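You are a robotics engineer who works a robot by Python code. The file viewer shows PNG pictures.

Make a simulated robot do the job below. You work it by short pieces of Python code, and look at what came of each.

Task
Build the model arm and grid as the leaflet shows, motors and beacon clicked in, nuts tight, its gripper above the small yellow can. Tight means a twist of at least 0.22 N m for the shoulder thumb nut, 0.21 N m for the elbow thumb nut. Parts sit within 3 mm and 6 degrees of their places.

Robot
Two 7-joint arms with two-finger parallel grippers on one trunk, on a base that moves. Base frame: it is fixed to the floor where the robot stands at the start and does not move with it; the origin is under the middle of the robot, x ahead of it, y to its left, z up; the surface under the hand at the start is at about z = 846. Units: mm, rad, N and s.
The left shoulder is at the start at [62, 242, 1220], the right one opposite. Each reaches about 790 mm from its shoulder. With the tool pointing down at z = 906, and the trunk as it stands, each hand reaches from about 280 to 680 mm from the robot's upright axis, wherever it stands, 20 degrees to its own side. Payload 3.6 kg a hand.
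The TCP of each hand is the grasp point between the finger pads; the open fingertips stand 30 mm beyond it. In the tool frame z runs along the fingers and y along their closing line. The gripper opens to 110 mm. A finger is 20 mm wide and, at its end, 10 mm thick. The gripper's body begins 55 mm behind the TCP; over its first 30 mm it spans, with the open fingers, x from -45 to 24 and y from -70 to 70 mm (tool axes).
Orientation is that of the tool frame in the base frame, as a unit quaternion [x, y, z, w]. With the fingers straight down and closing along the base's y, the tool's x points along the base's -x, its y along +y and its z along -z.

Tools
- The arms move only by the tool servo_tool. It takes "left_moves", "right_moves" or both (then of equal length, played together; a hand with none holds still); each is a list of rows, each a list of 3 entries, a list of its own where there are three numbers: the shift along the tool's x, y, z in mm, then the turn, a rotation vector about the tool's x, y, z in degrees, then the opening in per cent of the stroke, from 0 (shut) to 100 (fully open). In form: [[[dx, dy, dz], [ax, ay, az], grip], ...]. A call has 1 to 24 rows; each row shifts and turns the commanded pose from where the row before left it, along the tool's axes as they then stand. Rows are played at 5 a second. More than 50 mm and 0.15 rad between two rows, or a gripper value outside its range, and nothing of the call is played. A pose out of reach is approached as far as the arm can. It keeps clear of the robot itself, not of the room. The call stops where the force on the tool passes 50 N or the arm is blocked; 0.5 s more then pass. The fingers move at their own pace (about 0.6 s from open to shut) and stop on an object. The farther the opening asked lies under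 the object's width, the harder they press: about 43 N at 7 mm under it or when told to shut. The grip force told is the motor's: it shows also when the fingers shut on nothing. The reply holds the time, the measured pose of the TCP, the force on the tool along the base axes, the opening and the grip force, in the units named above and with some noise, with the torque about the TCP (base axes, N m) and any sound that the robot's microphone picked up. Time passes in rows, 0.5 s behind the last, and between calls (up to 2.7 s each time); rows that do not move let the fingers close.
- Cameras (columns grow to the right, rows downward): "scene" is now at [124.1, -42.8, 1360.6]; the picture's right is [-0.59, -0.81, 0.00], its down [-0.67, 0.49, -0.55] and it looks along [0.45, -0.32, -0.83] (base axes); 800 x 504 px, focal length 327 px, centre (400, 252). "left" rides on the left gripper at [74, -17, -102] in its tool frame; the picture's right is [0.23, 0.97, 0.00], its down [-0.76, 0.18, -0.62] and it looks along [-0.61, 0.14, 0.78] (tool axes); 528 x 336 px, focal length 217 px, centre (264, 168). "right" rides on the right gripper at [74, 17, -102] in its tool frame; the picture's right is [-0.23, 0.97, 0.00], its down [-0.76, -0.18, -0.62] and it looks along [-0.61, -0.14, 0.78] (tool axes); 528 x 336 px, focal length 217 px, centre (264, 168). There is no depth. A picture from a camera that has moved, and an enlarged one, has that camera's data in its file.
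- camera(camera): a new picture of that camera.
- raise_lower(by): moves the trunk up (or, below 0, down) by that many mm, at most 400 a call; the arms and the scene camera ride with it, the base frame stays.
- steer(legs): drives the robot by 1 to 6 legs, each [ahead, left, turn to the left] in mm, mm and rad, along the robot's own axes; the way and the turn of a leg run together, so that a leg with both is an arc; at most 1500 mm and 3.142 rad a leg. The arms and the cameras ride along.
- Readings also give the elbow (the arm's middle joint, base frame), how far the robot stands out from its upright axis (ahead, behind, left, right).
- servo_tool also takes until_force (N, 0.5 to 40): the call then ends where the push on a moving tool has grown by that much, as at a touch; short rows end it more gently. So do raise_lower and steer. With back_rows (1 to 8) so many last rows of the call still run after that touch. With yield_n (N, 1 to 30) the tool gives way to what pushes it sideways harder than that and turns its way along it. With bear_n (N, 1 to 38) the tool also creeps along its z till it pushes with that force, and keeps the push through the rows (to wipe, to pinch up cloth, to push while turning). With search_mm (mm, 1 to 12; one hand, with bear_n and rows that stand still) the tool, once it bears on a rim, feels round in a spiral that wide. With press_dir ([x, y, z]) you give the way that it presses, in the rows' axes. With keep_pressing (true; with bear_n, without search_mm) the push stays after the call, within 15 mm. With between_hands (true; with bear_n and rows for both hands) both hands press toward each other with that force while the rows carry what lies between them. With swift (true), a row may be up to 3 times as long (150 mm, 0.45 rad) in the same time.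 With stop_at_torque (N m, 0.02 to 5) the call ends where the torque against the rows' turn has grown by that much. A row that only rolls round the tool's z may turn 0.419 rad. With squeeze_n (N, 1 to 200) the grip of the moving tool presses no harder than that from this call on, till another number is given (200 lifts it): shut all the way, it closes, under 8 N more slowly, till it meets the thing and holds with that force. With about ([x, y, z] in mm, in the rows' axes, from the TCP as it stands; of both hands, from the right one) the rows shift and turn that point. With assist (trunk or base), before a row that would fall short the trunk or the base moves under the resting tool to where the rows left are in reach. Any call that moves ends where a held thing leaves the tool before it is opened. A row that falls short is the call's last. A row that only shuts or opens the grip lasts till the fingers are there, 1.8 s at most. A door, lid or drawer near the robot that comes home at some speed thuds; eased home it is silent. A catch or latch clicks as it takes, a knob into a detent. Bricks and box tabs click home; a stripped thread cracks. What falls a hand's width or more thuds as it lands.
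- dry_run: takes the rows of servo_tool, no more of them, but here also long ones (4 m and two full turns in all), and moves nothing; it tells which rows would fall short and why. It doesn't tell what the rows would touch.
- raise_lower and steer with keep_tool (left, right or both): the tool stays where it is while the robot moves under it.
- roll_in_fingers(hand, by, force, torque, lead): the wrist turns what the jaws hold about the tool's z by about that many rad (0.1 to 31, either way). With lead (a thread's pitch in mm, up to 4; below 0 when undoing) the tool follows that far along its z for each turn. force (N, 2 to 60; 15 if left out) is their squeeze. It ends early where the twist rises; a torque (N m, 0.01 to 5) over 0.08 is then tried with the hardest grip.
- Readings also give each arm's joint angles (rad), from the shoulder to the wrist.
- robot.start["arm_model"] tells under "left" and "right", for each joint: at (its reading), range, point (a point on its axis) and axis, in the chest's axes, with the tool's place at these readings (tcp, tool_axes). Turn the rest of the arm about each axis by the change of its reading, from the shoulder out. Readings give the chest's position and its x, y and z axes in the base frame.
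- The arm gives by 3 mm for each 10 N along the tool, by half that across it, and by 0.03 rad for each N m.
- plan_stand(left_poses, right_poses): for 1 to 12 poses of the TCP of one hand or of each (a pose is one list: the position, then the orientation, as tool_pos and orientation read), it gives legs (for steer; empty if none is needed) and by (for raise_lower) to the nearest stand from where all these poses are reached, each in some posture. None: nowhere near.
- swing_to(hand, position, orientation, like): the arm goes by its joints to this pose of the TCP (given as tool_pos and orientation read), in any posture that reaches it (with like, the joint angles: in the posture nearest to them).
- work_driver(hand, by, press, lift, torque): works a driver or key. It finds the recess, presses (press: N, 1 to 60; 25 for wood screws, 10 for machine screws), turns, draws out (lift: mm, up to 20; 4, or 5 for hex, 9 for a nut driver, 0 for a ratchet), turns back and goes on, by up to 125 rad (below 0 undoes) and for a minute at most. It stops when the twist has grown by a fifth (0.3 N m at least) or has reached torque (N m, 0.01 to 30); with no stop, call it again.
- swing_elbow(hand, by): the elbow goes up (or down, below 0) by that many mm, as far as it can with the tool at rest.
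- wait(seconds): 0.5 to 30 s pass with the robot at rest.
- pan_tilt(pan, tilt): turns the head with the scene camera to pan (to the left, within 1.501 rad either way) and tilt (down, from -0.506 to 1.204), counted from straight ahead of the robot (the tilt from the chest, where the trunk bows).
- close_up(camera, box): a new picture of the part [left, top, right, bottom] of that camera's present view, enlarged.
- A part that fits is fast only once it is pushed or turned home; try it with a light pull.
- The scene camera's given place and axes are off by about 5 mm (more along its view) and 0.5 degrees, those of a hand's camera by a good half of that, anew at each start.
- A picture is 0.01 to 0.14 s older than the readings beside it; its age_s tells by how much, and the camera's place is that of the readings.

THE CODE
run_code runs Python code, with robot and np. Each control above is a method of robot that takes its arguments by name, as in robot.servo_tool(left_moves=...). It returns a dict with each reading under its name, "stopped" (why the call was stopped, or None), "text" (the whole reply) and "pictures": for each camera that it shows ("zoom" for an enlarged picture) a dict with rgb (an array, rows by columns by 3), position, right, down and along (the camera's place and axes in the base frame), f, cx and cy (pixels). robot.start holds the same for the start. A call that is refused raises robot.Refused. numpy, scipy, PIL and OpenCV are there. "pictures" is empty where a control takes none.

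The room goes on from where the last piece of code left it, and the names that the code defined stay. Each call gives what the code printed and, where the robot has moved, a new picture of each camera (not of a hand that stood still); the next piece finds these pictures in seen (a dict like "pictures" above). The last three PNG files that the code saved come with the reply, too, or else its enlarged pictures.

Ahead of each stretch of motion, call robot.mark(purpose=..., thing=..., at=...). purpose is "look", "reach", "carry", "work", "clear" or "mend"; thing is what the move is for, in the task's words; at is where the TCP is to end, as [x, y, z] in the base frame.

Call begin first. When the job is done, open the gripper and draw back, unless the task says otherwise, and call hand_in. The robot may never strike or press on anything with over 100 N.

Request:
begin()

```text
The code runs in /workdir/runs/start0.
clock: 0.0
left_tool_pos: [406.5, -62.9, 1232.8]
left_orientation: [-0.001, 1.0, -0.001, 0.001]
left_force: [-0.5, 0.5, -0.2]
left_wrist_torque: [0.02, 0.0, -0.04]
left_gripper_width: 109.8
left_grip_force: 0.0
left_joint angles: [2.311, -0.005, -1.688, 1.363, -1.573, 1.944, -2.433]
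left_elbow: [317.8, 210.8, 1400.7]
right_tool_pos: [278.0, -302.2, 1191.8]
right_orientation: [-0.001, 1.0, 0.001, 0.0]
right_force: [0.6, -0.4, -0.1]
right_wrist_torque: [0.01, 0.04, 0.0]
right_gripper_width: 110.1
right_grip_force: 0.1
right_joint angles: [0.347, 2.433, 0.099, 2.382, 2.861, -1.454, 1.005]
right_elbow: [34.8, -441.7, 1459.1]
trunk travel left (down, up): [-335.0, 428.0]
robot x, y, heading: [-3.3, -0.1, 0.002]
stands out: [466.0, 270.0, 295.0, 519.0]
chest position: [43.0, -0.1, 1221.9]
chest axes: [[0.993, 0.0, -0.1183], [0.0, 1.0, 0.0002], [0.1183, -0.0002, 0.993]]
head pan, tilt: [-0.627, 0.984]
at 0 s; pictures: scene, right, left
```

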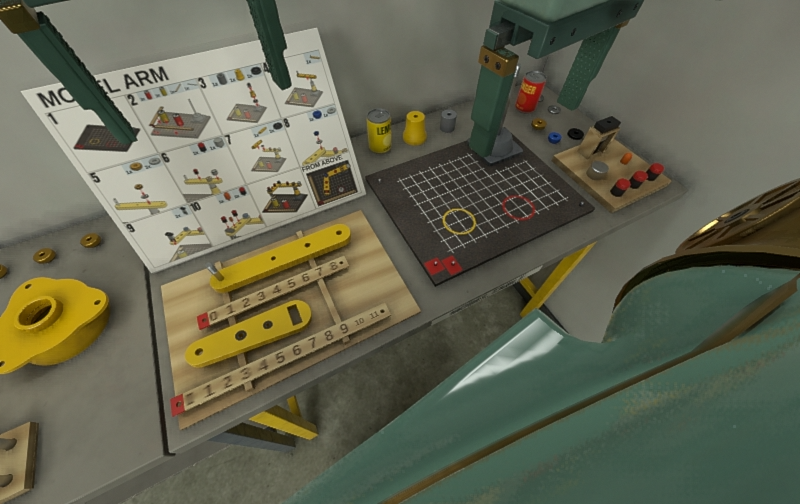

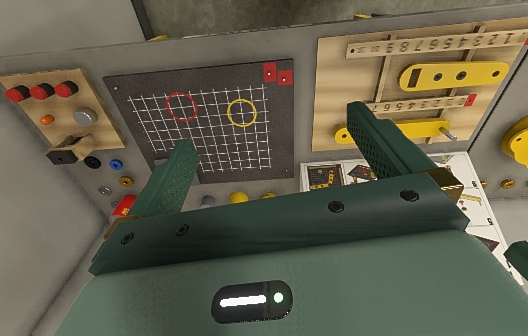

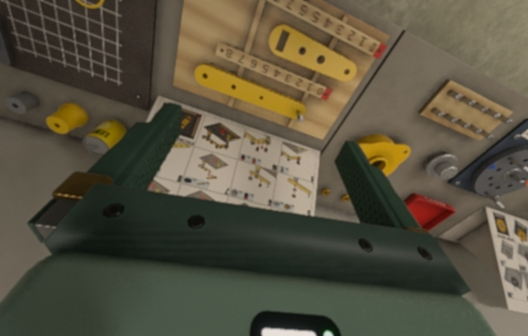

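```python
import numpy as np, json
from PIL import Image
print(robot.start.keys())
print(json.dumps(robot.start['arm_model'],default=lambda o:o.tolist() if hasattr(o,'tolist') else str(o)))
for k,p in robot.start['pictures'].items():
    print(k,{a:(b if a!='rgb' else b.shape) for a,b in p.items()})
r=robot.close_up(camera='scene',box=[20,20,370,280])
print(r['text'])
r2=robot.close_up(camera='scene',box=[350,50,700,290])
r3=robot.close_up(camera='scene',box=[140,190,440,440])
```

```text
dict_keys(['stopped', 'text', 'clock', 'left_tool_pos', 'left_orientation', 'left_force', 'left_wrist_torque', 'left_gripper_width', 'left_grip_force', 'left_joint angles', 'left_elbow', 'right_tool_pos', 'right_orientation', 'right_force', 'right_wrist_torque', 'right_gripper_width', 'right_grip_force', 'right_joint angles', 'right_elbow', 'trunk travel left (down, up)', 'robot x, y, heading', 'stands out', 'chest position', 'chest axes', 'head pan, tilt', 'pictures', 'arm_model'])
{"left": {"at": [2.31047, -0.00593, -1.68808, 1.36397, -1.57202, 1.9436, -2.43212], "range": [[-1.15192, 2.96706], [-0.40143, 2.56563], [-2.56563, 2.56563], [0.03491, 2.51327], [-2.86234, 2.86234], [-2.86234, 2.86234], [-3.00197, 3.00197]], "point": [[19.5, 173.9, 0.2], [19.5, 241.9, 0.2], [88.6, 241.4, 63.3], [252.1, 211.2, 207.9], [293.4, 127.2, 232.4], [337.4, -63.3, 242.2], [343.9, -63.4, 187.6]], "axis": [[0.0, -1.0, 0.0002], [-0.6743, 0.0001, 0.7384], [-0.7384, 0.0058, -0.6743], [0.6702, 0.1168, -0.7329], [-0.2246, 0.9732, -0.0502], [0.4995, 0.6583, 0.5631], [-0.1185, 0.0004, 0.993]], "slides": [false, false, false, false, false, false, false], "tcp": [359.9, -63.4, 53.5], "tool_axes": [[-0.993, -0.002, -0.1185], [-0.002, 1.0, -0.0006], [0.1185, -0.0004, -0.993]]}, "right": {"at": [0.34819, 2.43351, 0.09913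, 2.38272, 2.8599, -1.45403, 1.00514], "range": [[-1.15192, 2.96706], [-0.40143, 2.56563], [-2.56563, 2.56563], [0.03491, 2.51327], [-2.86234, 2.86234], [-2.86234, 2.86234], [-3.00197, 3.00197]], "point": [[19.5, -173.5, 0.2], [19.5, -241.5, 0.3], [-4.8, -302.4, 67.1], [-34.8, -442.2, 234.7], [54.6, -405.4, 235.1], [214.5, -302.9, 187.6], [221.0, -302.8, 133.0]], "axis": [[0.0, -1.0, 0.0002], [-0.9399, 0.0, -0.3415], [-0.2594, -0.6503, 0.714], [-0.314, 0.756, 0.5744], [0.8167, 0.5236, -0.2426], [0.7862, -0.4615, -0.4109], [0.1177, 0.0009, -0.9931]], "slides": [false, false, false, false, false, false, false], "tcp": [236.9, -302.7, -1.0], "tool_axes": [[-0.993, -0.0029, -0.1177], [-0.0029, 1.0, 0.0006], [0.1177, 0.0009, -0.9931]]}}
scene {'position': array([ 124.1,  -42.8, 1360.6]), 'right': array([-5.870e-01, -8.096e-01,  1.000e-04]), 'down': array([-0.6747,  0.4891, -0.5528]), 'along': array([ 0.4475, -0.3245, -0.8333]), 'f': 327.0, 'cx': 400.0, 'cy': 252.0, 'age_s': 0.088, 'rgb': (504, 800, 3)}
right {'position': array([ 203.9, -286.1, 1295.3]), 'right': array([2.244e-01, 9.745e-01, 7.000e-04]), 'down': array([ 0.7628, -0.1761,  0.6222]), 'along': array([ 0.6064, -0.1391, -0.7828]), 'f': 217.1, 'cx': 264.0, 'cy': 168.0, 'age_s': 0.112, 'rgb': (336, 528, 3)}
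left {'position': array([ 334.8,  -81.2, 1335.2]), 'right': array([-2.285e-01,  9.736e-01, -5.000e-04]), 'down': array([0.7615, 0.179 , 0.623 ]), 'along': array([ 0.6066,  0.1419, -0.7822]), 'f': 217.1, 'cx': 264.0, 'cy': 168.0, 'age_s': 0.086, 'rgb': (336, 528, 3)}
1.94 times; it has an f, cx and cy of its own
at 0 s; pictures: 002_zoom.png, 003_zoom.png, 004_zoom.png
```

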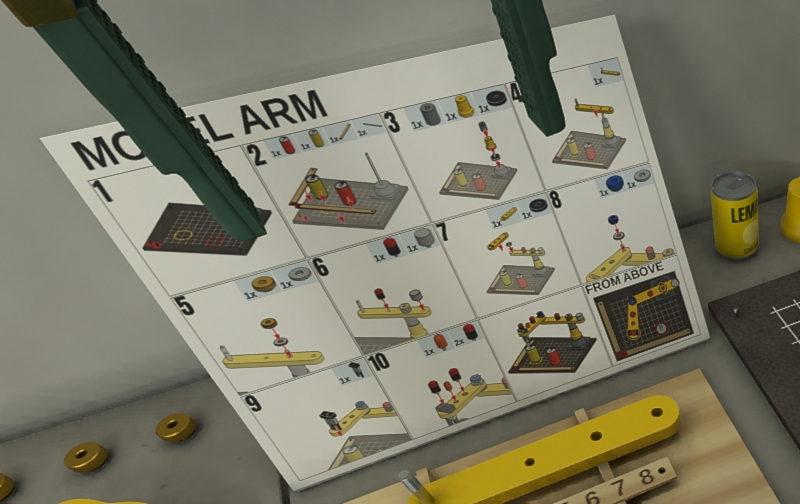

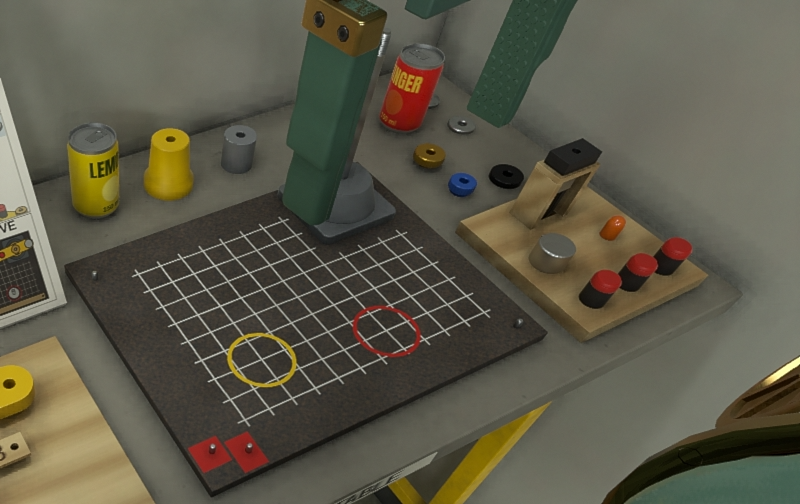

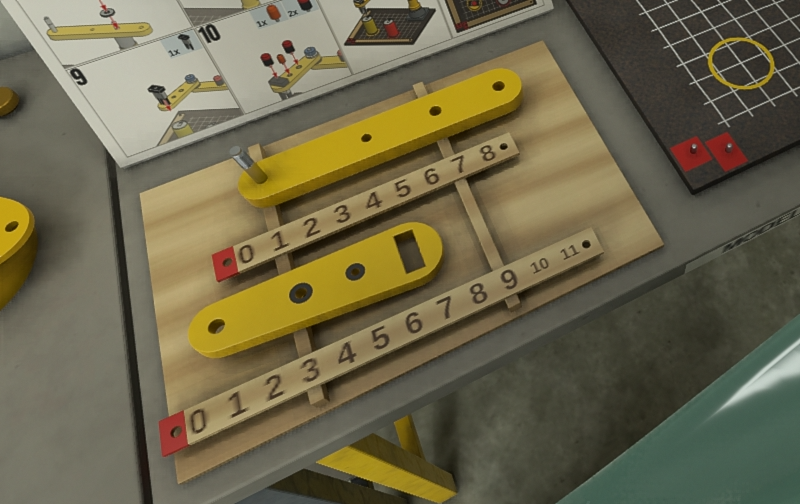

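```python
S0={}
S0['a']=robot.close_up(camera='scene',box=[40,75,210,182])
S0['b']=robot.close_up(camera='scene',box=[180,40,340,141])
S0['c']=robot.close_up(camera='scene',box=[85,140,245,241])
```

```text
at 0 s; pictures: 005_zoom.png, 006_zoom.png, 007_zoom.png
```

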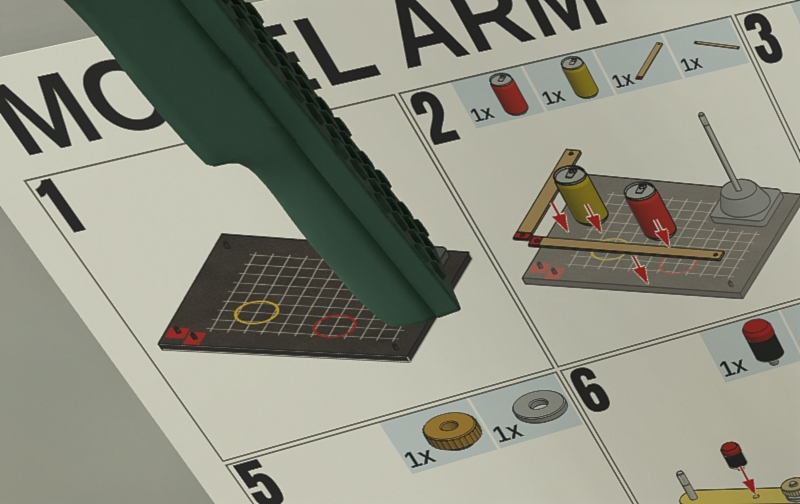

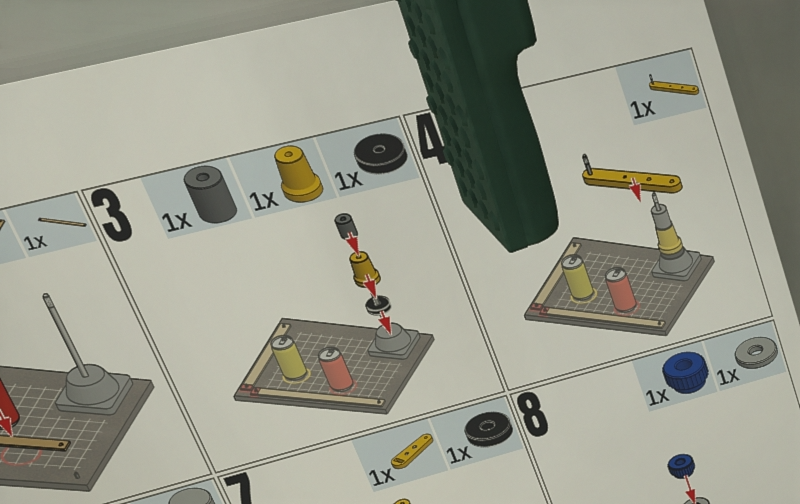

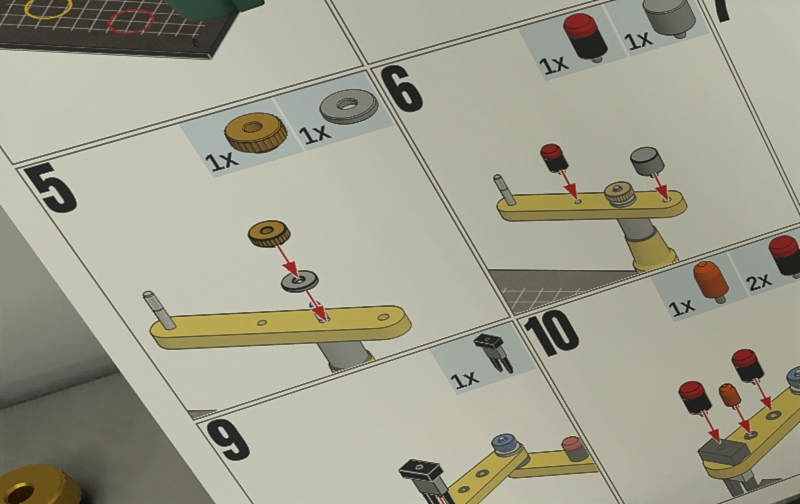

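```python
S0['d']=robot.close_up(camera='scene',box=[225,105,360,190])
S0['e']=robot.close_up(camera='scene',box=[125,180,260,265])
S0['f']=robot.close_up(camera='scene',box=[240,145,373,229])
```

```text
at 0 s; pictures: 008_zoom.png, 009_zoom.png, 010_zoom.png
```

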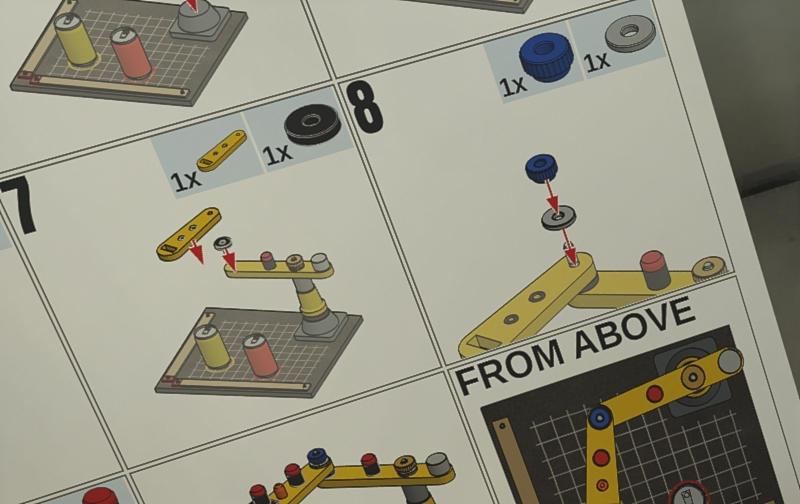

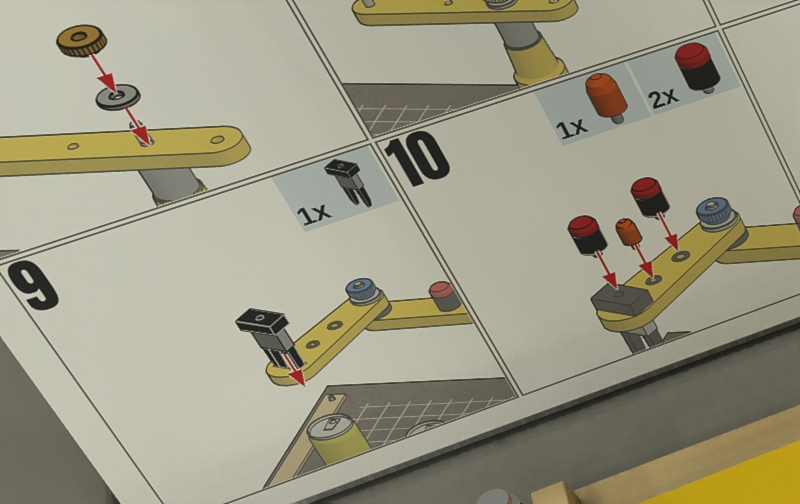

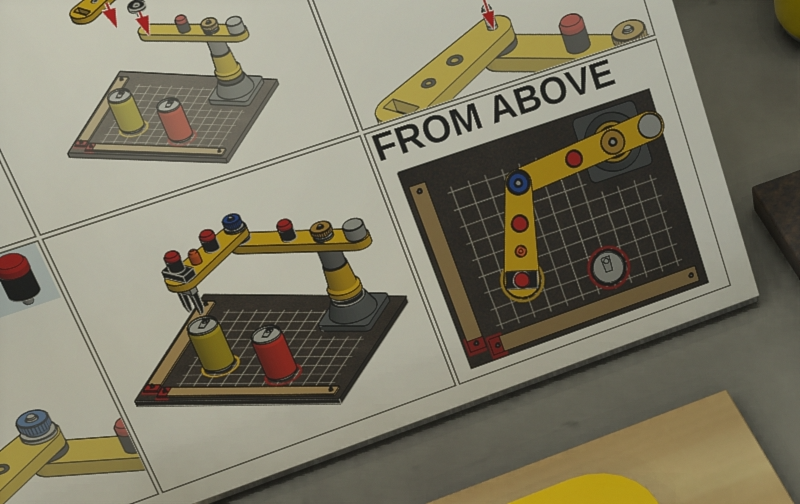

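```python
S0['g']=robot.close_up(camera='scene',box=[545,110,685,198+10])
S0['h']=robot.close_up(camera='scene',box=[470,60,603,144])
S0['i']=robot.close_up(camera='right',box=[0,60,176,240])
for k in 'ghi':
    p=S0[k]['pictures']['zoom'];print({a:(b if a!='rgb' else b.shape) for a,b in p.items()})
```

```text
{'position': array([ 124.1,  -42.8, 1360.6]), 'right': array([-5.870e-01, -8.096e-01,  1.000e-04]), 'down': array([-0.6747,  0.4891, -0.5528]), 'along': array([ 0.4475, -0.3245, -0.8333]), 'f': 1681.9, 'cx': -705.7, 'cy': 730.3, 'age_s': 0.088, 'rgb': (504, 800, 3)}
{'position': array([ 124.1,  -42.8, 1360.6]), 'right': array([-5.870e-01, -8.096e-01,  1.000e-04]), 'down': array([-0.6747,  0.4891, -0.5528]), 'along': array([ 0.4475, -0.3245, -0.8333]), 'f': 1962.3, 'cx': -419.0, 'cy': 1152.0, 'age_s': 0.088, 'rgb': (504, 800, 3)}
{'position': array([ 203.9, -286.1, 1295.3]), 'right': array([2.244e-01, 9.745e-01, 7.000e-04]), 'down': array([ 0.7628, -0.1761,  0.6222]), 'along': array([ 0.6064, -0.1391, -0.7828]), 'f': 405.2, 'cx': 492.8, 'cy': 201.6, 'age_s': 0.112, 'rgb': (336, 528, 3)}
at 0 s; pictures: 011_zoom.png, 012_zoom.png, 013_zoom.png
```

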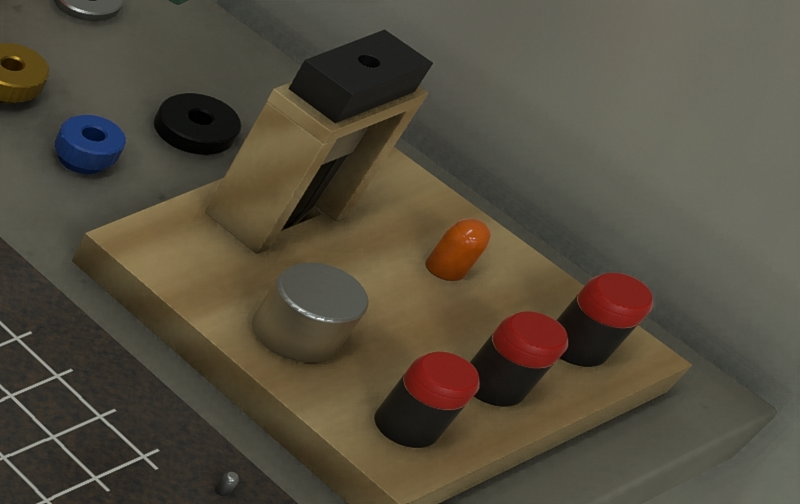

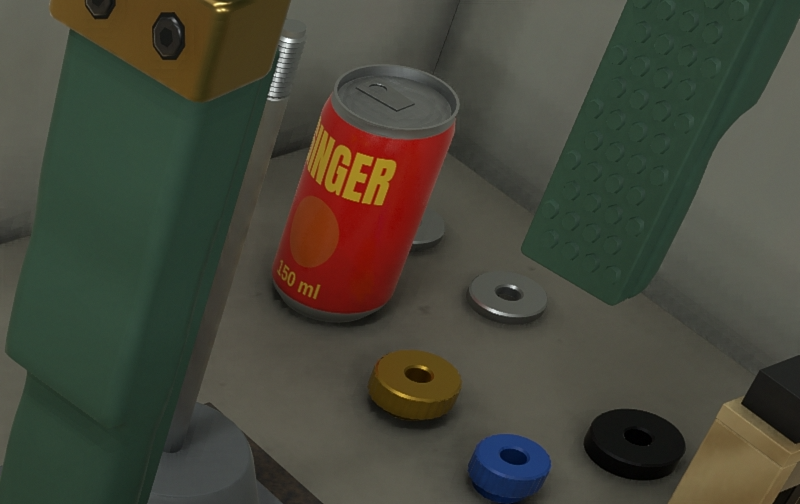

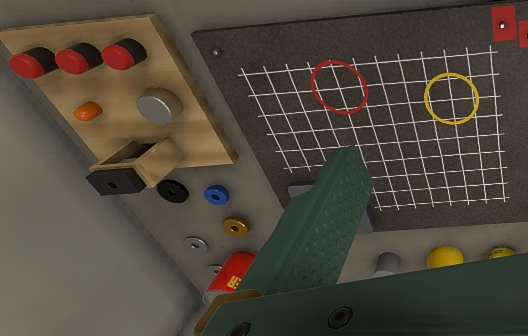

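```python
import cv2
from scipy.spatial.transform import Rotation as Rot
def ray(p,u,v):
    d=np.array(p['along'])+np.array(p['right'])*(u-p['cx'])/p['f']+np.array(p['down'])*(v-p['cy'])/p['f']
    return np.array(p['position'],float),d/np.linalg.norm(d)
def onz(p,u,v,z):
    o,d=ray(p,u,v); return o+d*(z-o[2])/d[2]
def proj(p,X):
    X=np.asarray(X,float)-np.array(p['position'])
    w=X@np.array(p['along'])
    return np.stack([p['cx']+p['f']*(X@np.array(p['right']))/w,p['cy']+p['f']*(X@np.array(p['down']))/w],-1)
def tri(*obs):
    A=np.zeros((3,3));b=np.zeros(3)
    for p,u,v in obs:
        o,d=ray(p,u,v);M=np.eye(3)-np.outer(d,d);A+=M;b+=M@o
    X=np.linalg.solve(A,b)
    res=[np.linalg.norm(np.cross(X-ray(p,u,v)[0],ray(p,u,v)[1])) for p,u,v in obs]
    return X,res
def zoom(cam,box):
    return robot.close_up(camera=cam,box=[float(b) for b in box])['pictures']['zoom']
def mosaic(cam,box,k=5):
    W,H=(800,504) if cam=='scene' else (528,336)
    base=robot.camera(camera=cam)['pictures'][cam]
    l,t,r,b=box
    out=dict(base); out['f']=base['f']*k; out['cx']=(base['cx']-l)*k; out['cy']=(base['cy']-t)*k
    img=np.zeros((int((b-t)*k),int((r-l)*k),3),np.uint8)
    tw,th=W/k,H/k
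    y=t
    while y<b:
        x=l
        while x<r:
            x0=min(x,W-tw);y0=min(y,H-th)
            z=zoom(cam,[x0,y0,x0+tw,y0+th])
            s=out['f']/z['f']
            M=np.array([[s,0,out['cx']-z['cx']*s+0.5*s-0.5],[0,s,out['cy']-z['cy']*s+0.5*s-0.5]])
            w=cv2.warpAffine(z['rgb'],M,(img.shape[1],img.shape[0]),flags=cv2.INTER_LINEAR)
            m=cv2.warpAffine(np.full(z['rgb'].shape[:2],255,np.uint8),M,(img.shape[1],img.shape[0]),flags=cv2.INTER_LINEAR)
            img[m==255]=w[m==255]
            x+=tw-2
        y+=th-2
    out['rgb']=img
    return out
def topview(p,z,xr,yr,s=2,grid=50):
    # picture: up = +x, left = +y
    xs=np.arange(xr[1],xr[0],-1/s); ys=np.arange(yr[1],yr[0],-1/s)
    Y,X=np.meshgrid(ys,xs)
    uv=proj(p,np.stack([X,Y,np.full_like(X,z)],-1)).astype(np.float32)
    im=cv2.remap(p['rgb'],uv[...,0]-0.5,uv[...,1]-0.5,cv2.INTER_LINEAR)
    im=np.ascontiguousarray(im)
    if grid:
        for x in np.arange(np.ceil(xr[0]/grid)*grid,xr[1],grid):
            r=int((xr[1]-x)*s); cv2.line(im,(0,r),(12,r),(0,255,255),1); cv2.putText(im,str(int(x)),(14,r+4),0,0.4,(0,255,255),1)
        for y in np.arange(np.ceil(yr[0]/grid)*grid,yr[1],grid):
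            c=int((yr[1]-y)*s); cv2.line(im,(c,0),(c,12),(0,255,255),1); cv2.putText(im,str(int(y)),(c-14,24),0,0.4,(0,255,255),1)
    return im
def save(im,name):
    if isinstance(im,dict): im=im['rgb']
    Image.fromarray(im).save(name)
M0=mosaic('scene',[0,20,720,450],5)
save(M0,'M0.png')
save(topview(M0,846,(150,750),(-900,250),1.4),'top0.png')
import os;print(os.getcwd())
```

```text
/workdir/runs/start0
at 0 s; pictures: top0.png
```

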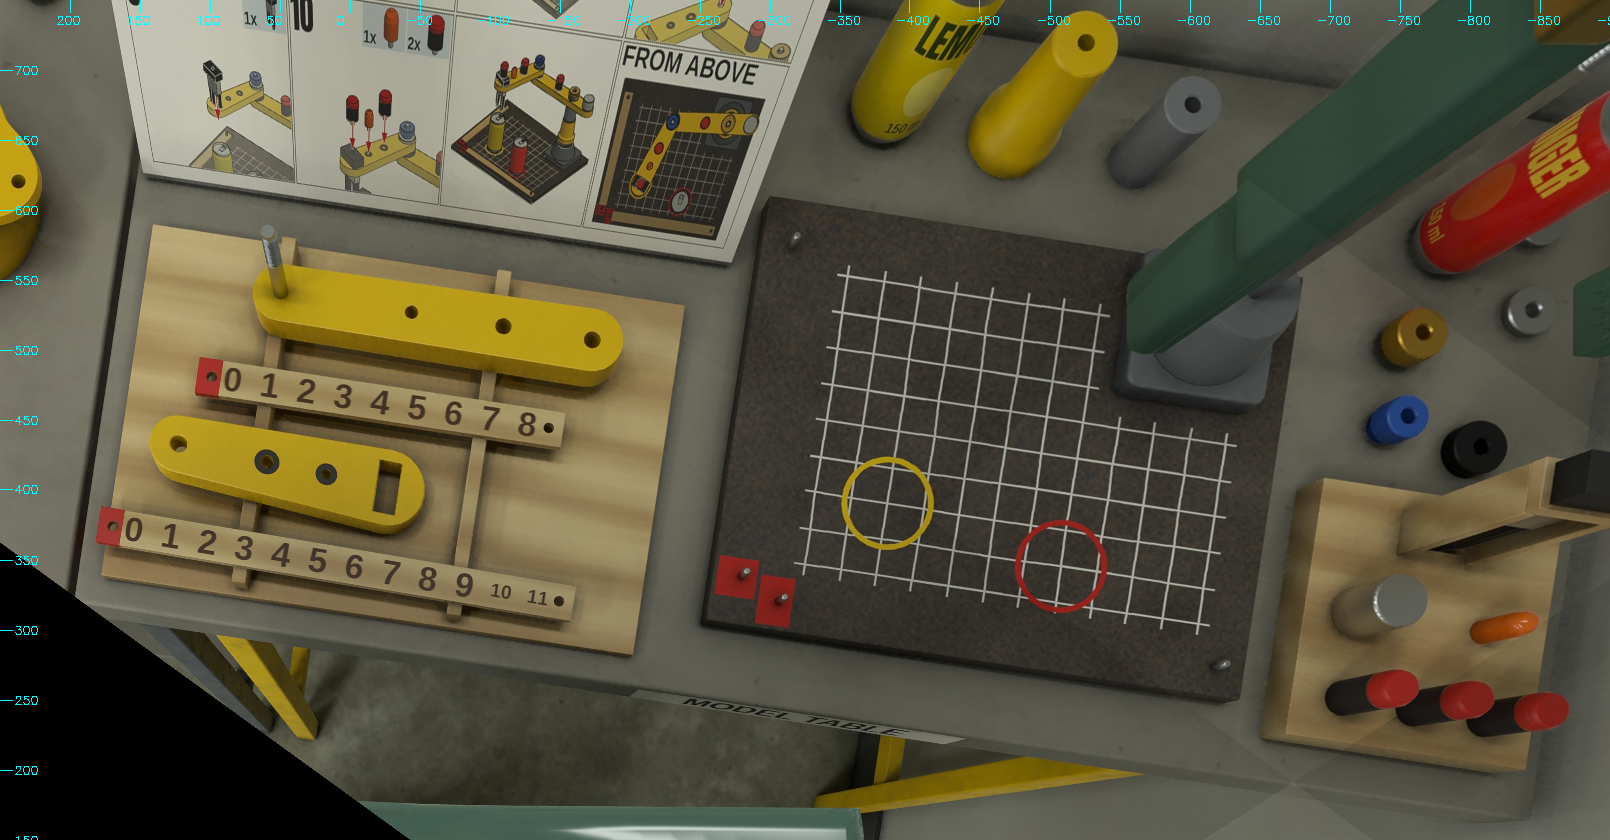

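```python
im=M0['rgb']
def crop(p,box,s=1,name=None):
    l,t,r,b=[int(v) for v in box]
    c=p['rgb'][max(t,0):b,max(l,0):r]
    if s!=1: c=cv2.resize(c,None,fx=s,fy=s,interpolation=cv2.INTER_CUBIC)
    if name: save(c,name)
    return c
# rectify leaflet
src=np.float32([[22,91],[317,28],[366,197],[151,273]]);src=(src-[0,20])*5
dst=np.float32([[0,0],[2000,0],[2000,1400],[0,1400]])
H=cv2.getPerspectiveTransform(src.astype(np.float32),dst)
leaf=cv2.warpPerspective(im,H,(2000,1400),flags=cv2.INTER_CUBIC)
save(leaf,'leaf.png')
z=zoom('scene',[296,150,372,212]);save(z,'above.png')
MR0=mosaic('right',[0,0,528,260],3);save(MR0,'MR0.png')
```

```text
at 0 s; pictures: leaf.png, above.png, MR0.png
```

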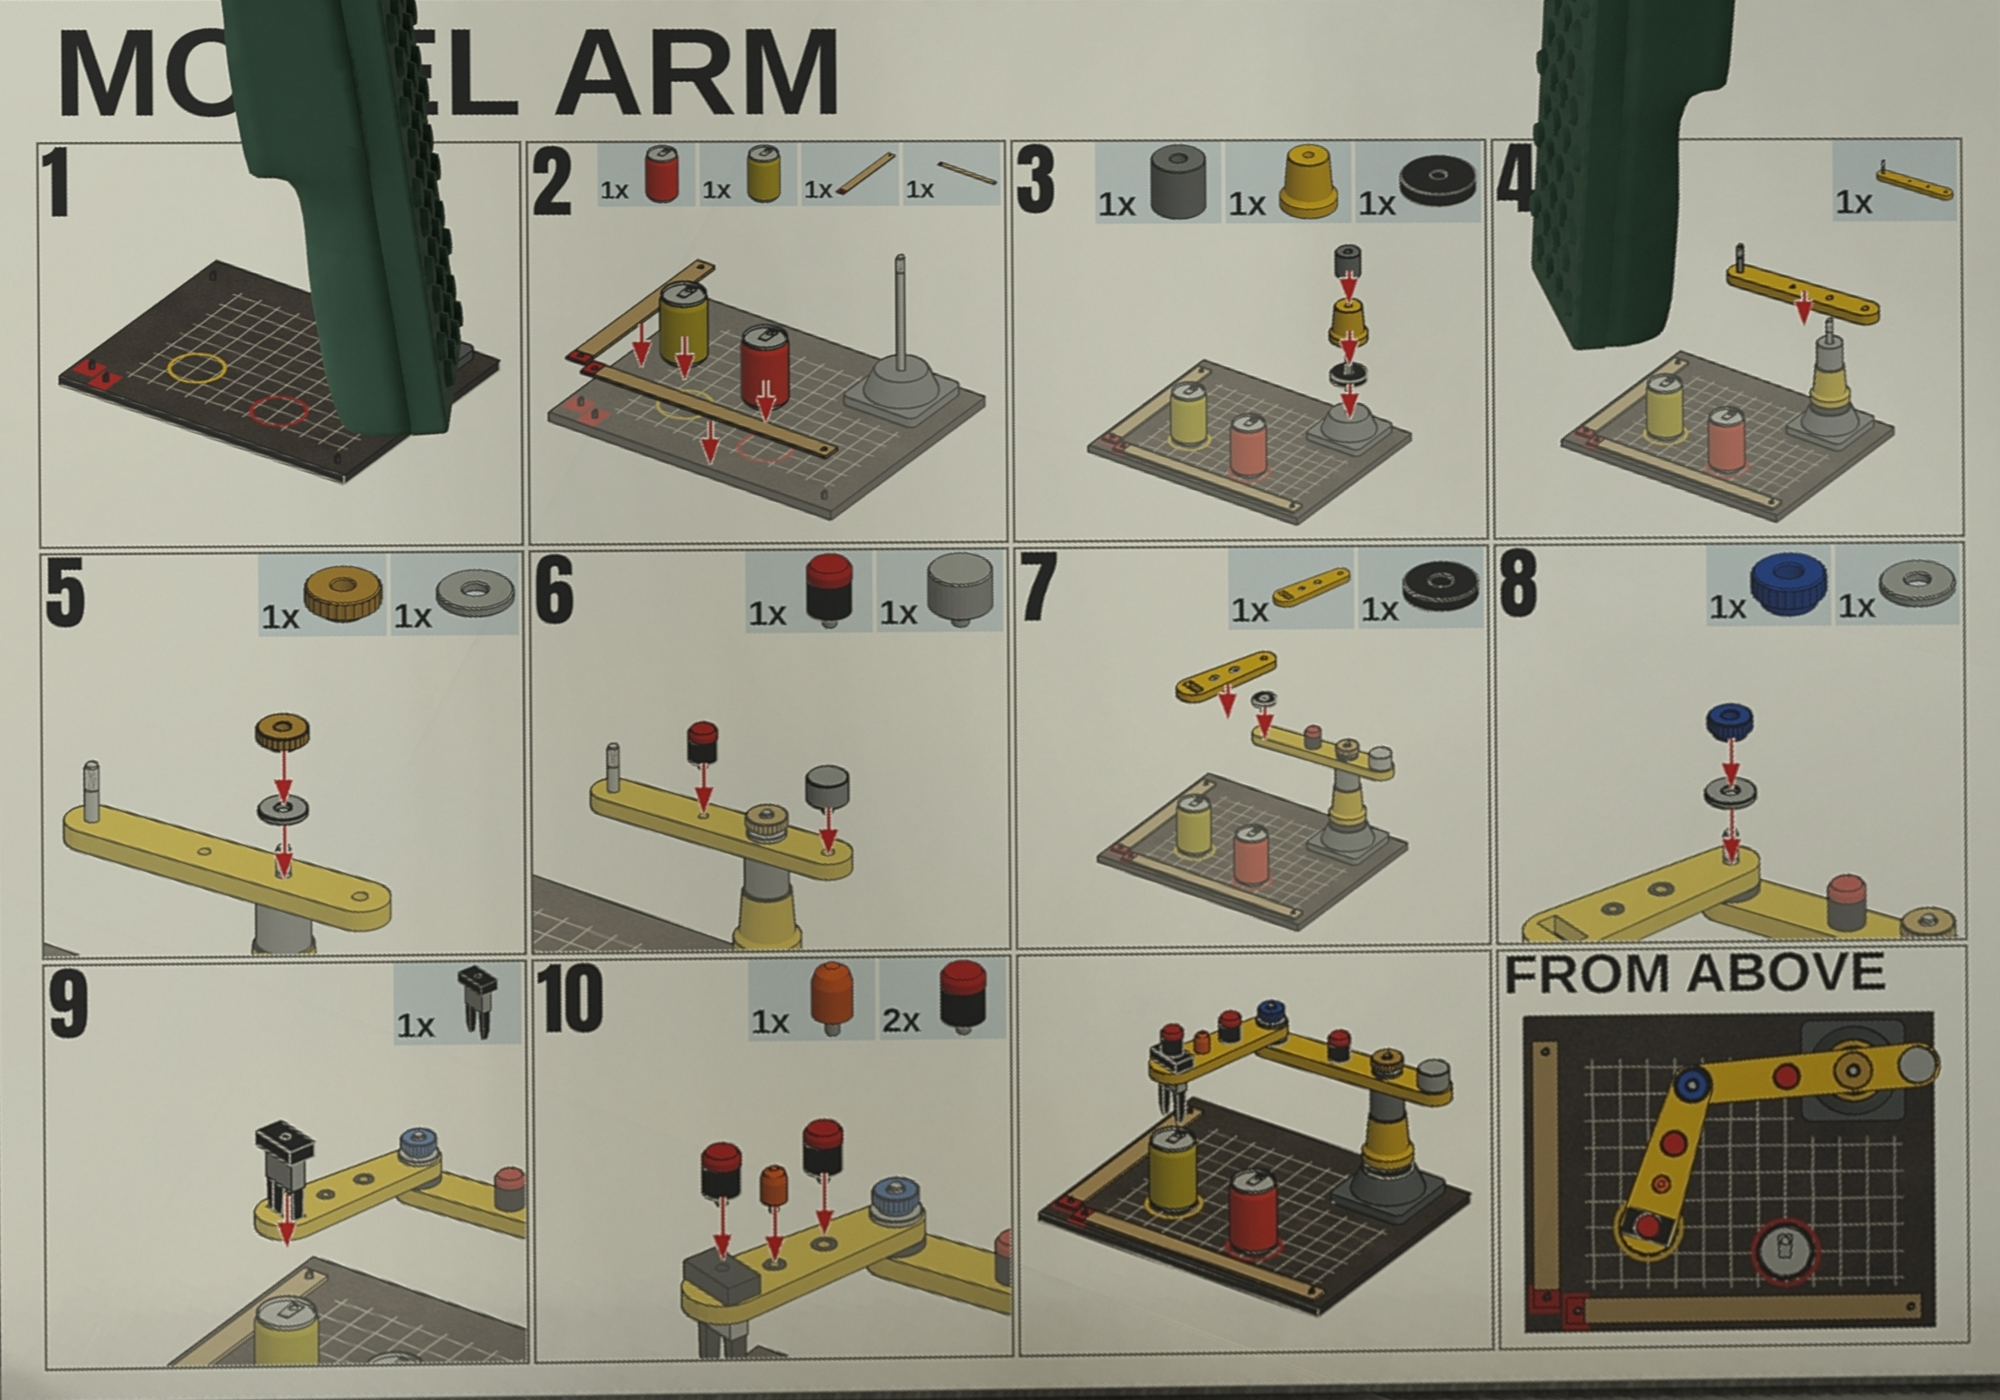

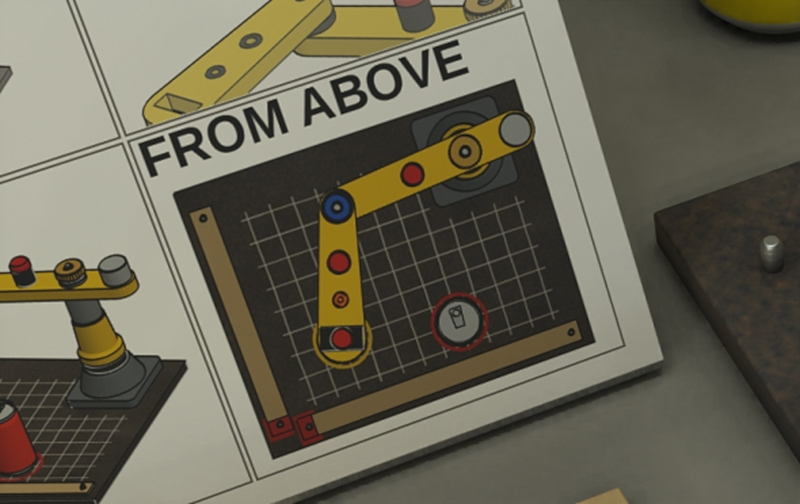

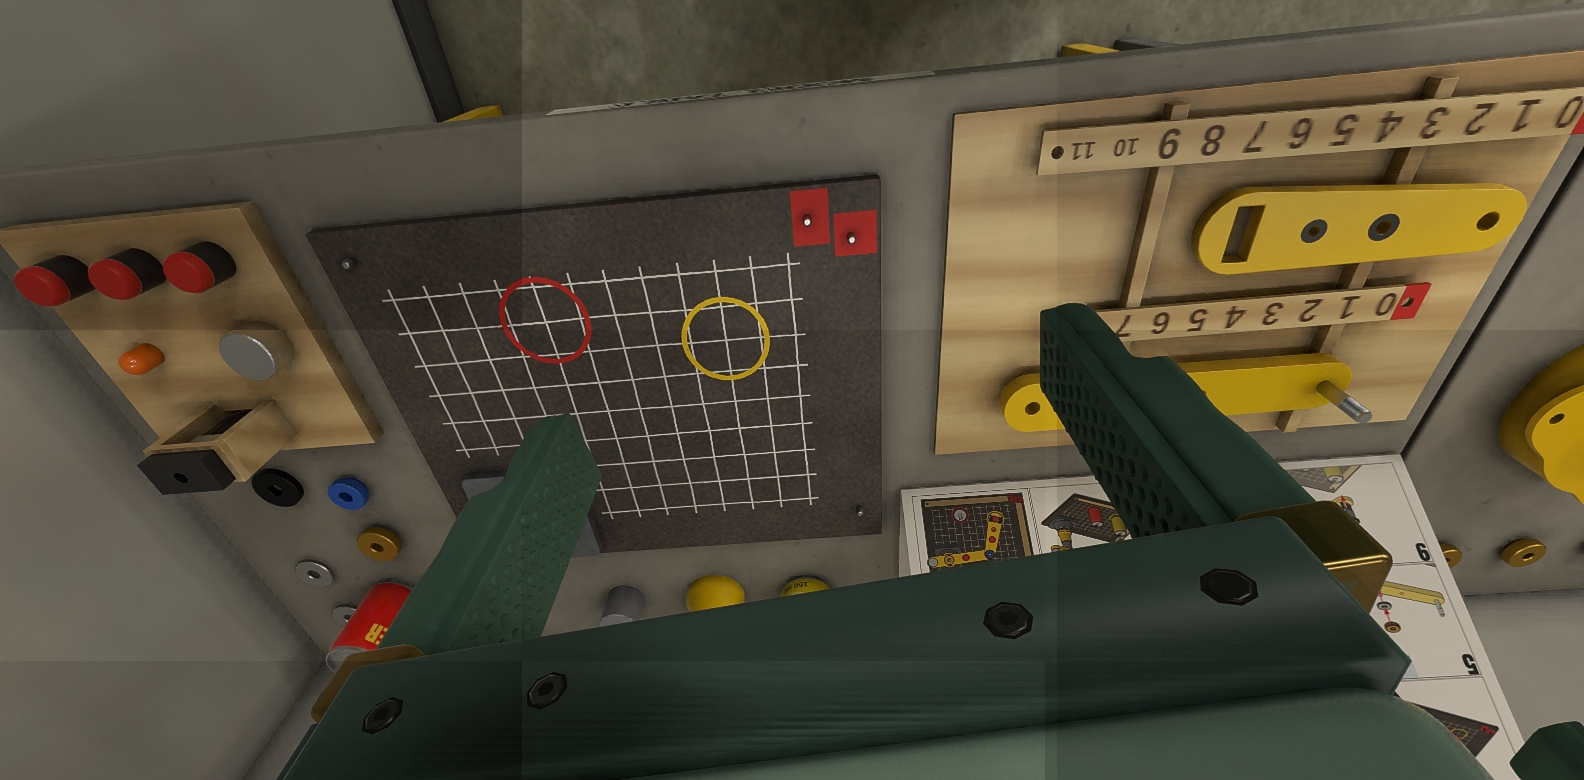

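```python
np.set_printoptions(precision=1,suppress=True,linewidth=160)
for uv in [(425,0),(462,112)]: print('baseboard floor',onz(MR0,*uv,0))
for uv in [(393,0),(437,120)]: print('baseboard top',onz(MR0,*uv,80),onz(MR0,*uv,100))
ML0=mosaic('left',[0,0,528,260],3);save(ML0,'ML0.png')
def tv2w(c,r,z=846,xr=(150,750),yr=(-900,250),s=1.4):
    return np.array([xr[1]-r/s,yr[1]-c/s,z])
def obsT(c,r): return (M0,*proj(M0,tv2w(c,r)))
for n,a,b in [('yring',(887.5,503),(725.5,338.5)),('rring',(1061,566),(545,320)),('plate FL',(703,622),(879,177)),('plate FR',(1240,698),(309,233)),('plate BL',(769,197),(881,534)),
   ('fore hole',(178,443.5),(1488,221)),('ruler11 hole',(558.5,601),(1057,152)),('upper end hole',(592,339.5),(1032,408)),('stud top',(268,232),(1364,413)),
   ('blue',(1408,415),(345,496)),('gold',(1424,331),(377,546)),('black',(1481,446),(276,489)),('washer',(1533,310),(313,574)),('cw',(1400,601),(247,357)),('motor1',(1395,688),(182,273)),('boardFR',(633,654),(954,115)),('boardBR',(684,305),(936,453))]:
    X,res=tri(obsT(*a),(MR0,*b));print(n,X,np.round(res,1))
S=robot.camera(camera='scene')['pictures']['scene']
save(cv2.resize(S['rgb'],None,fx=2,fy=2),'S.png')
```

```text
baseboard floor [  90.9 -851.4    0. ]
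baseboard floor [ 241.5 -875.6    0. ]
baseboard top [  87.3 -862.5   80. ] [  89.2 -853.   100. ]
baseboard top [ 240.2 -884.7   80. ] [ 239.6 -874.8  100. ]
yring [ 385.  -376.3  857.4] [0.2 0.2]
rring [ 340.9 -494.3  860.9] [1.5 1.5]
plate FL [ 307.8 -253.4  842.4] [0.8 0.8]
plate FR [ 251.2 -615.7  861.8] [4. 4.]
plate BL [ 598.3 -294.2  855.4] [1.6 1.6]
fore hole [417.5 115.4 865.9] [3.3 3.3]
ruler11 hole [ 316.8 -147.1  854.9] [0.5 0.5]
upper end hole [ 485.8 -166.3  871.7] [2.1 2.1]
stud top [517.9  44.3 912.3] [5.4 5.4]
blue [ 433.9 -708.5  880.5] [2.1 2.1]
gold [ 483.1 -708.2  888.3] [1.3 1.3]
black [ 415.3 -759.8  878.6] [3.1 3.1]
washer [ 502.  -788.   883.4] [2.3 2.3]
cw [ 308.5 -690.3  888.5] [4.2 4.2]
motor1 [ 252.5 -695.9  881.4] [3.6 3.6]
boardFR [ 285.1 -203.9  839.9] [0.3 0.3]
boardBR [ 527.  -237.2  848.8] [2.3 2.3]
at 0 s; pictures: ML0.png, S.png
```

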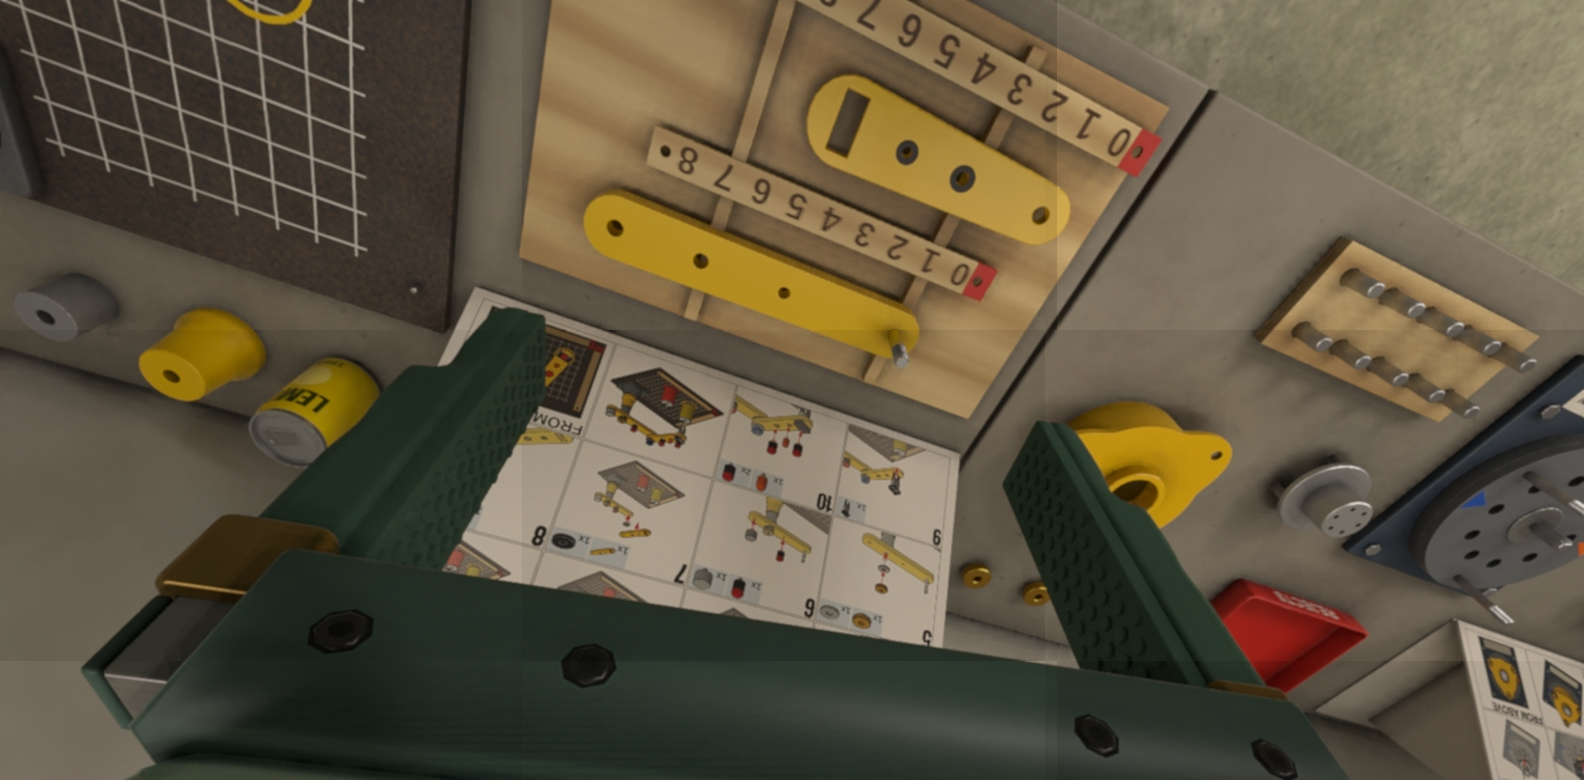

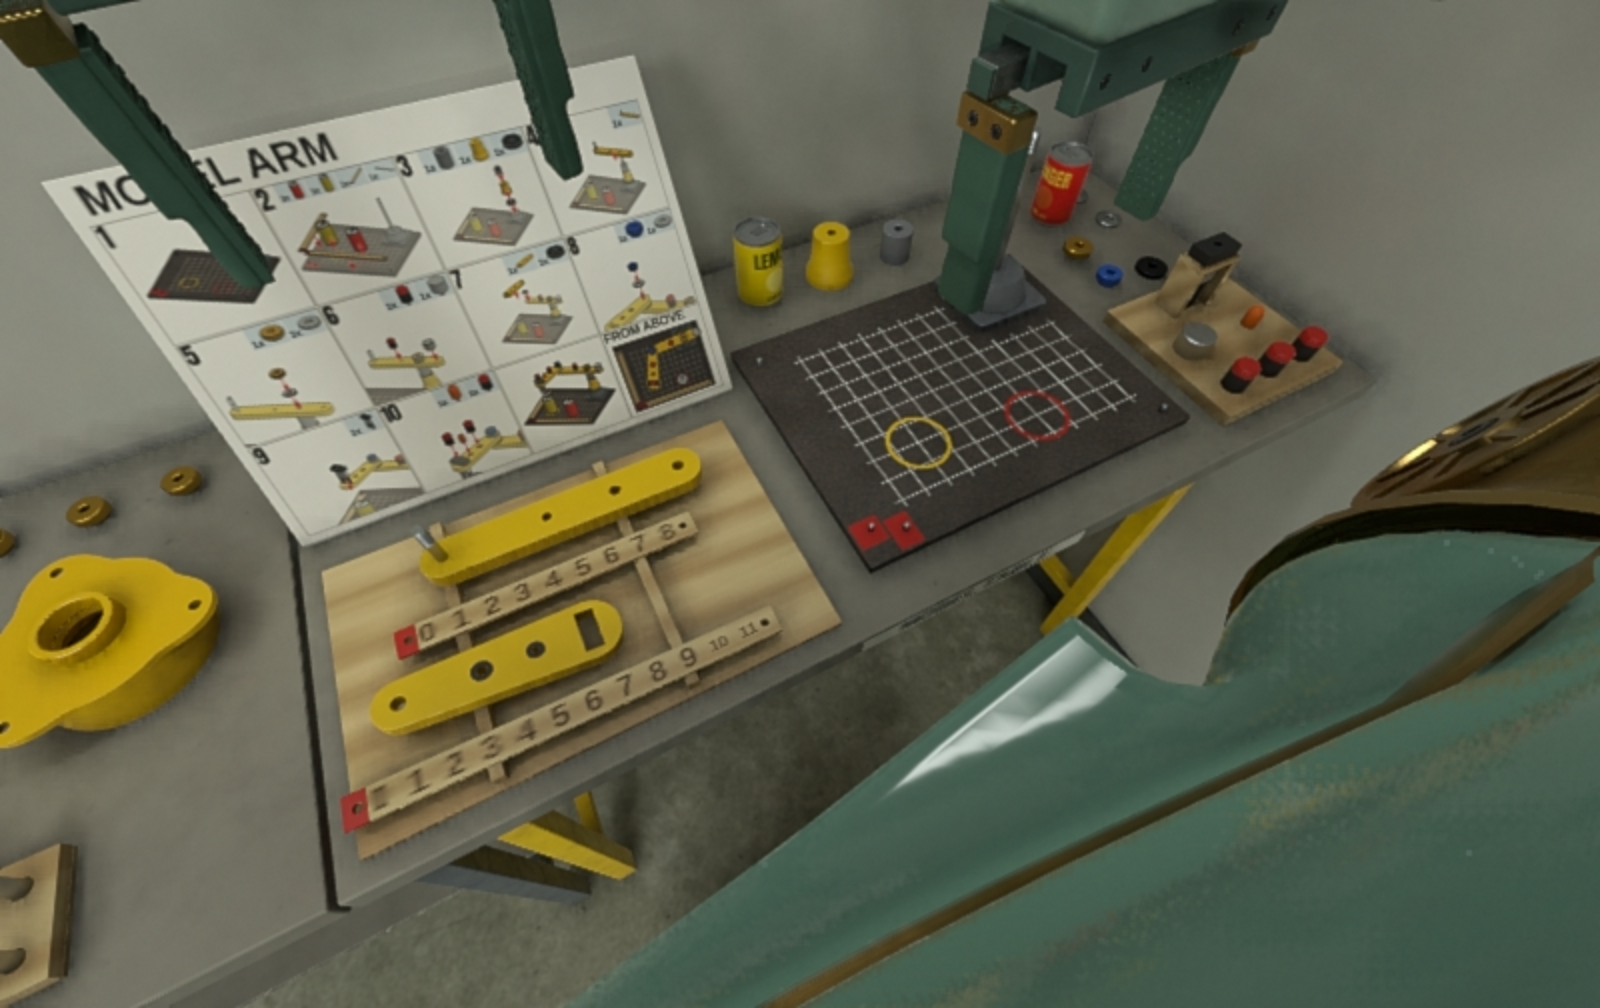

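```python
AM=robot.start['arm_model']
def fk_chest(hand,q):
    m=AM[hand];R=np.eye(3);t=np.zeros(3);pts=[];axs=[]
    for i in range(7):
        a=np.array(m['axis'][i]);a=a/np.linalg.norm(a);p=np.array(m['point'][i])
        pts.append(R@p+t);axs.append(R@a)
        Ri=Rot.from_rotvec(a*(q[i]-m['at'][i])).as_matrix()
        t=t+R@(p-Ri@p);R=R@Ri
    return R@np.array(m['tcp'])+t,R@np.array(m['tool_axes']).T,np.array(pts),np.array(axs)
def chest(r): return np.array(r['chest position']),np.array(r['chest axes']).T
def fk(hand,q,ch):
    c,C=ch;p,R,pts,axs=fk_chest(hand,q)
    return C@p+c,C@R,pts@C.T+c,axs@C.T
st=robot.start
for h in ['left','right']:
    p,R,pts,axs=fk(h,st[h+'_joint angles'],chest(st));print(h,p,st[h+'_tool_pos'],pts,st[h+'_elbow'])
for i in range(3):
    r=robot.camera(camera='right');p=r['pictures']['right'];print(r.keys(),p['position'],np.round(p['along'],4).tolist())
d=robot.dry_run(right_moves=[[[-200,-200,200],[0,0,0],100]]);print(d)
TH=-0.148
def T2W(x,y,z=0): return np.array([x*np.cos(TH)-y*np.sin(TH),x*np.sin(TH)+y*np.cos(TH),z])
def W2T(P): return np.array([P[0]*np.cos(TH)+P[1]*np.sin(TH),-P[0]*np.sin(TH)+P[1]*np.cos(TH),P[2]])
def Rdown(yaw,tilt=0):
    # yaw (deg, table frame): 0 = camera toward the robot; tilt about tool y (deg): + = fingers point away from the camera side
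    return Rot.from_euler('z',TH+np.radians(yaw)).as_matrix()@np.diag([-1.,1,-1])@Rot.from_euler('y',-np.radians(tilt)).as_matrix()
def pose(P,R): return [float(v) for v in P]+[float(v) for v in Rot.from_matrix(R).as_quat()]
print(Rdown(0,30).round(2).tolist())
r=robot.plan_stand(left_poses=[pose(T2W(335,60,890),Rdown(90)),pose(T2W(724,-281,925),Rdown(0)),pose(T2W(589,-420,1060),Rdown(-90))],
  right_poses=[pose(T2W(693,-746,878),Rdown(-45)),pose(T2W(350,-770,910),Rdown(-90)),pose(T2W(589,-524,1090),Rdown(0)),pose(T2W(711,-460,900),Rdown(0))])
print(r)
```

```text
left [ 407.3  -63.2 1233. ] [406.5, -62.9, 1232.8] [[  62.4  173.8 1219.8]
 [  62.4  241.8 1219.8]
 [ 138.4  241.4 1274.4]
 [ 317.9  211.3 1398.7]
 [ 361.9  127.4 1418.3]
 [ 407.   -63.  1423. ]
 [ 407.1  -63.1 1368. ]] [317.8, 210.8, 1400.7]
right [ 278.2 -302.7 1192.7] [278.0, -302.2, 1191.8] [[  62.4 -173.6 1219.8]
 [  62.4 -241.6 1219.8]
 [  46.3 -302.5 1289. ]
 [  36.5 -442.5 1458.9]
 [ 125.3 -405.7 1448.7]
 [ 278.5 -303.2 1382.6]
 [ 278.4 -303.  1327.6]] [34.8, -441.7, 1459.1]
dict_keys(['stopped', 'text', 'taken', 'pictures']) [ 203.9 -286.1 1295.3] [0.6064, -0.1391, -0.7828]
dict_keys(['stopped', 'text', 'taken', 'pictures']) [ 203.9 -286.1 1295.3] [0.6064, -0.1391, -0.7828]
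dict_keys(['stopped', 'text', 'taken', 'pictures']) [ 203.9 -286.1 1295.3] [0.6064, -0.1391, -0.7828]
{'stopped': None, 'text': 'every row is in reach', 'every row is in reach': '', 'pictures': {}}
[[-0.86, 0.15, 0.49], [0.13, 0.99, -0.07], [-0.5, 0.0, -0.87]]
{'stopped': None, 'text': 'legs: None\nby: None', 'legs': None, 'by': None, 'pictures': {}}
at 0 s; pictures: scene
```

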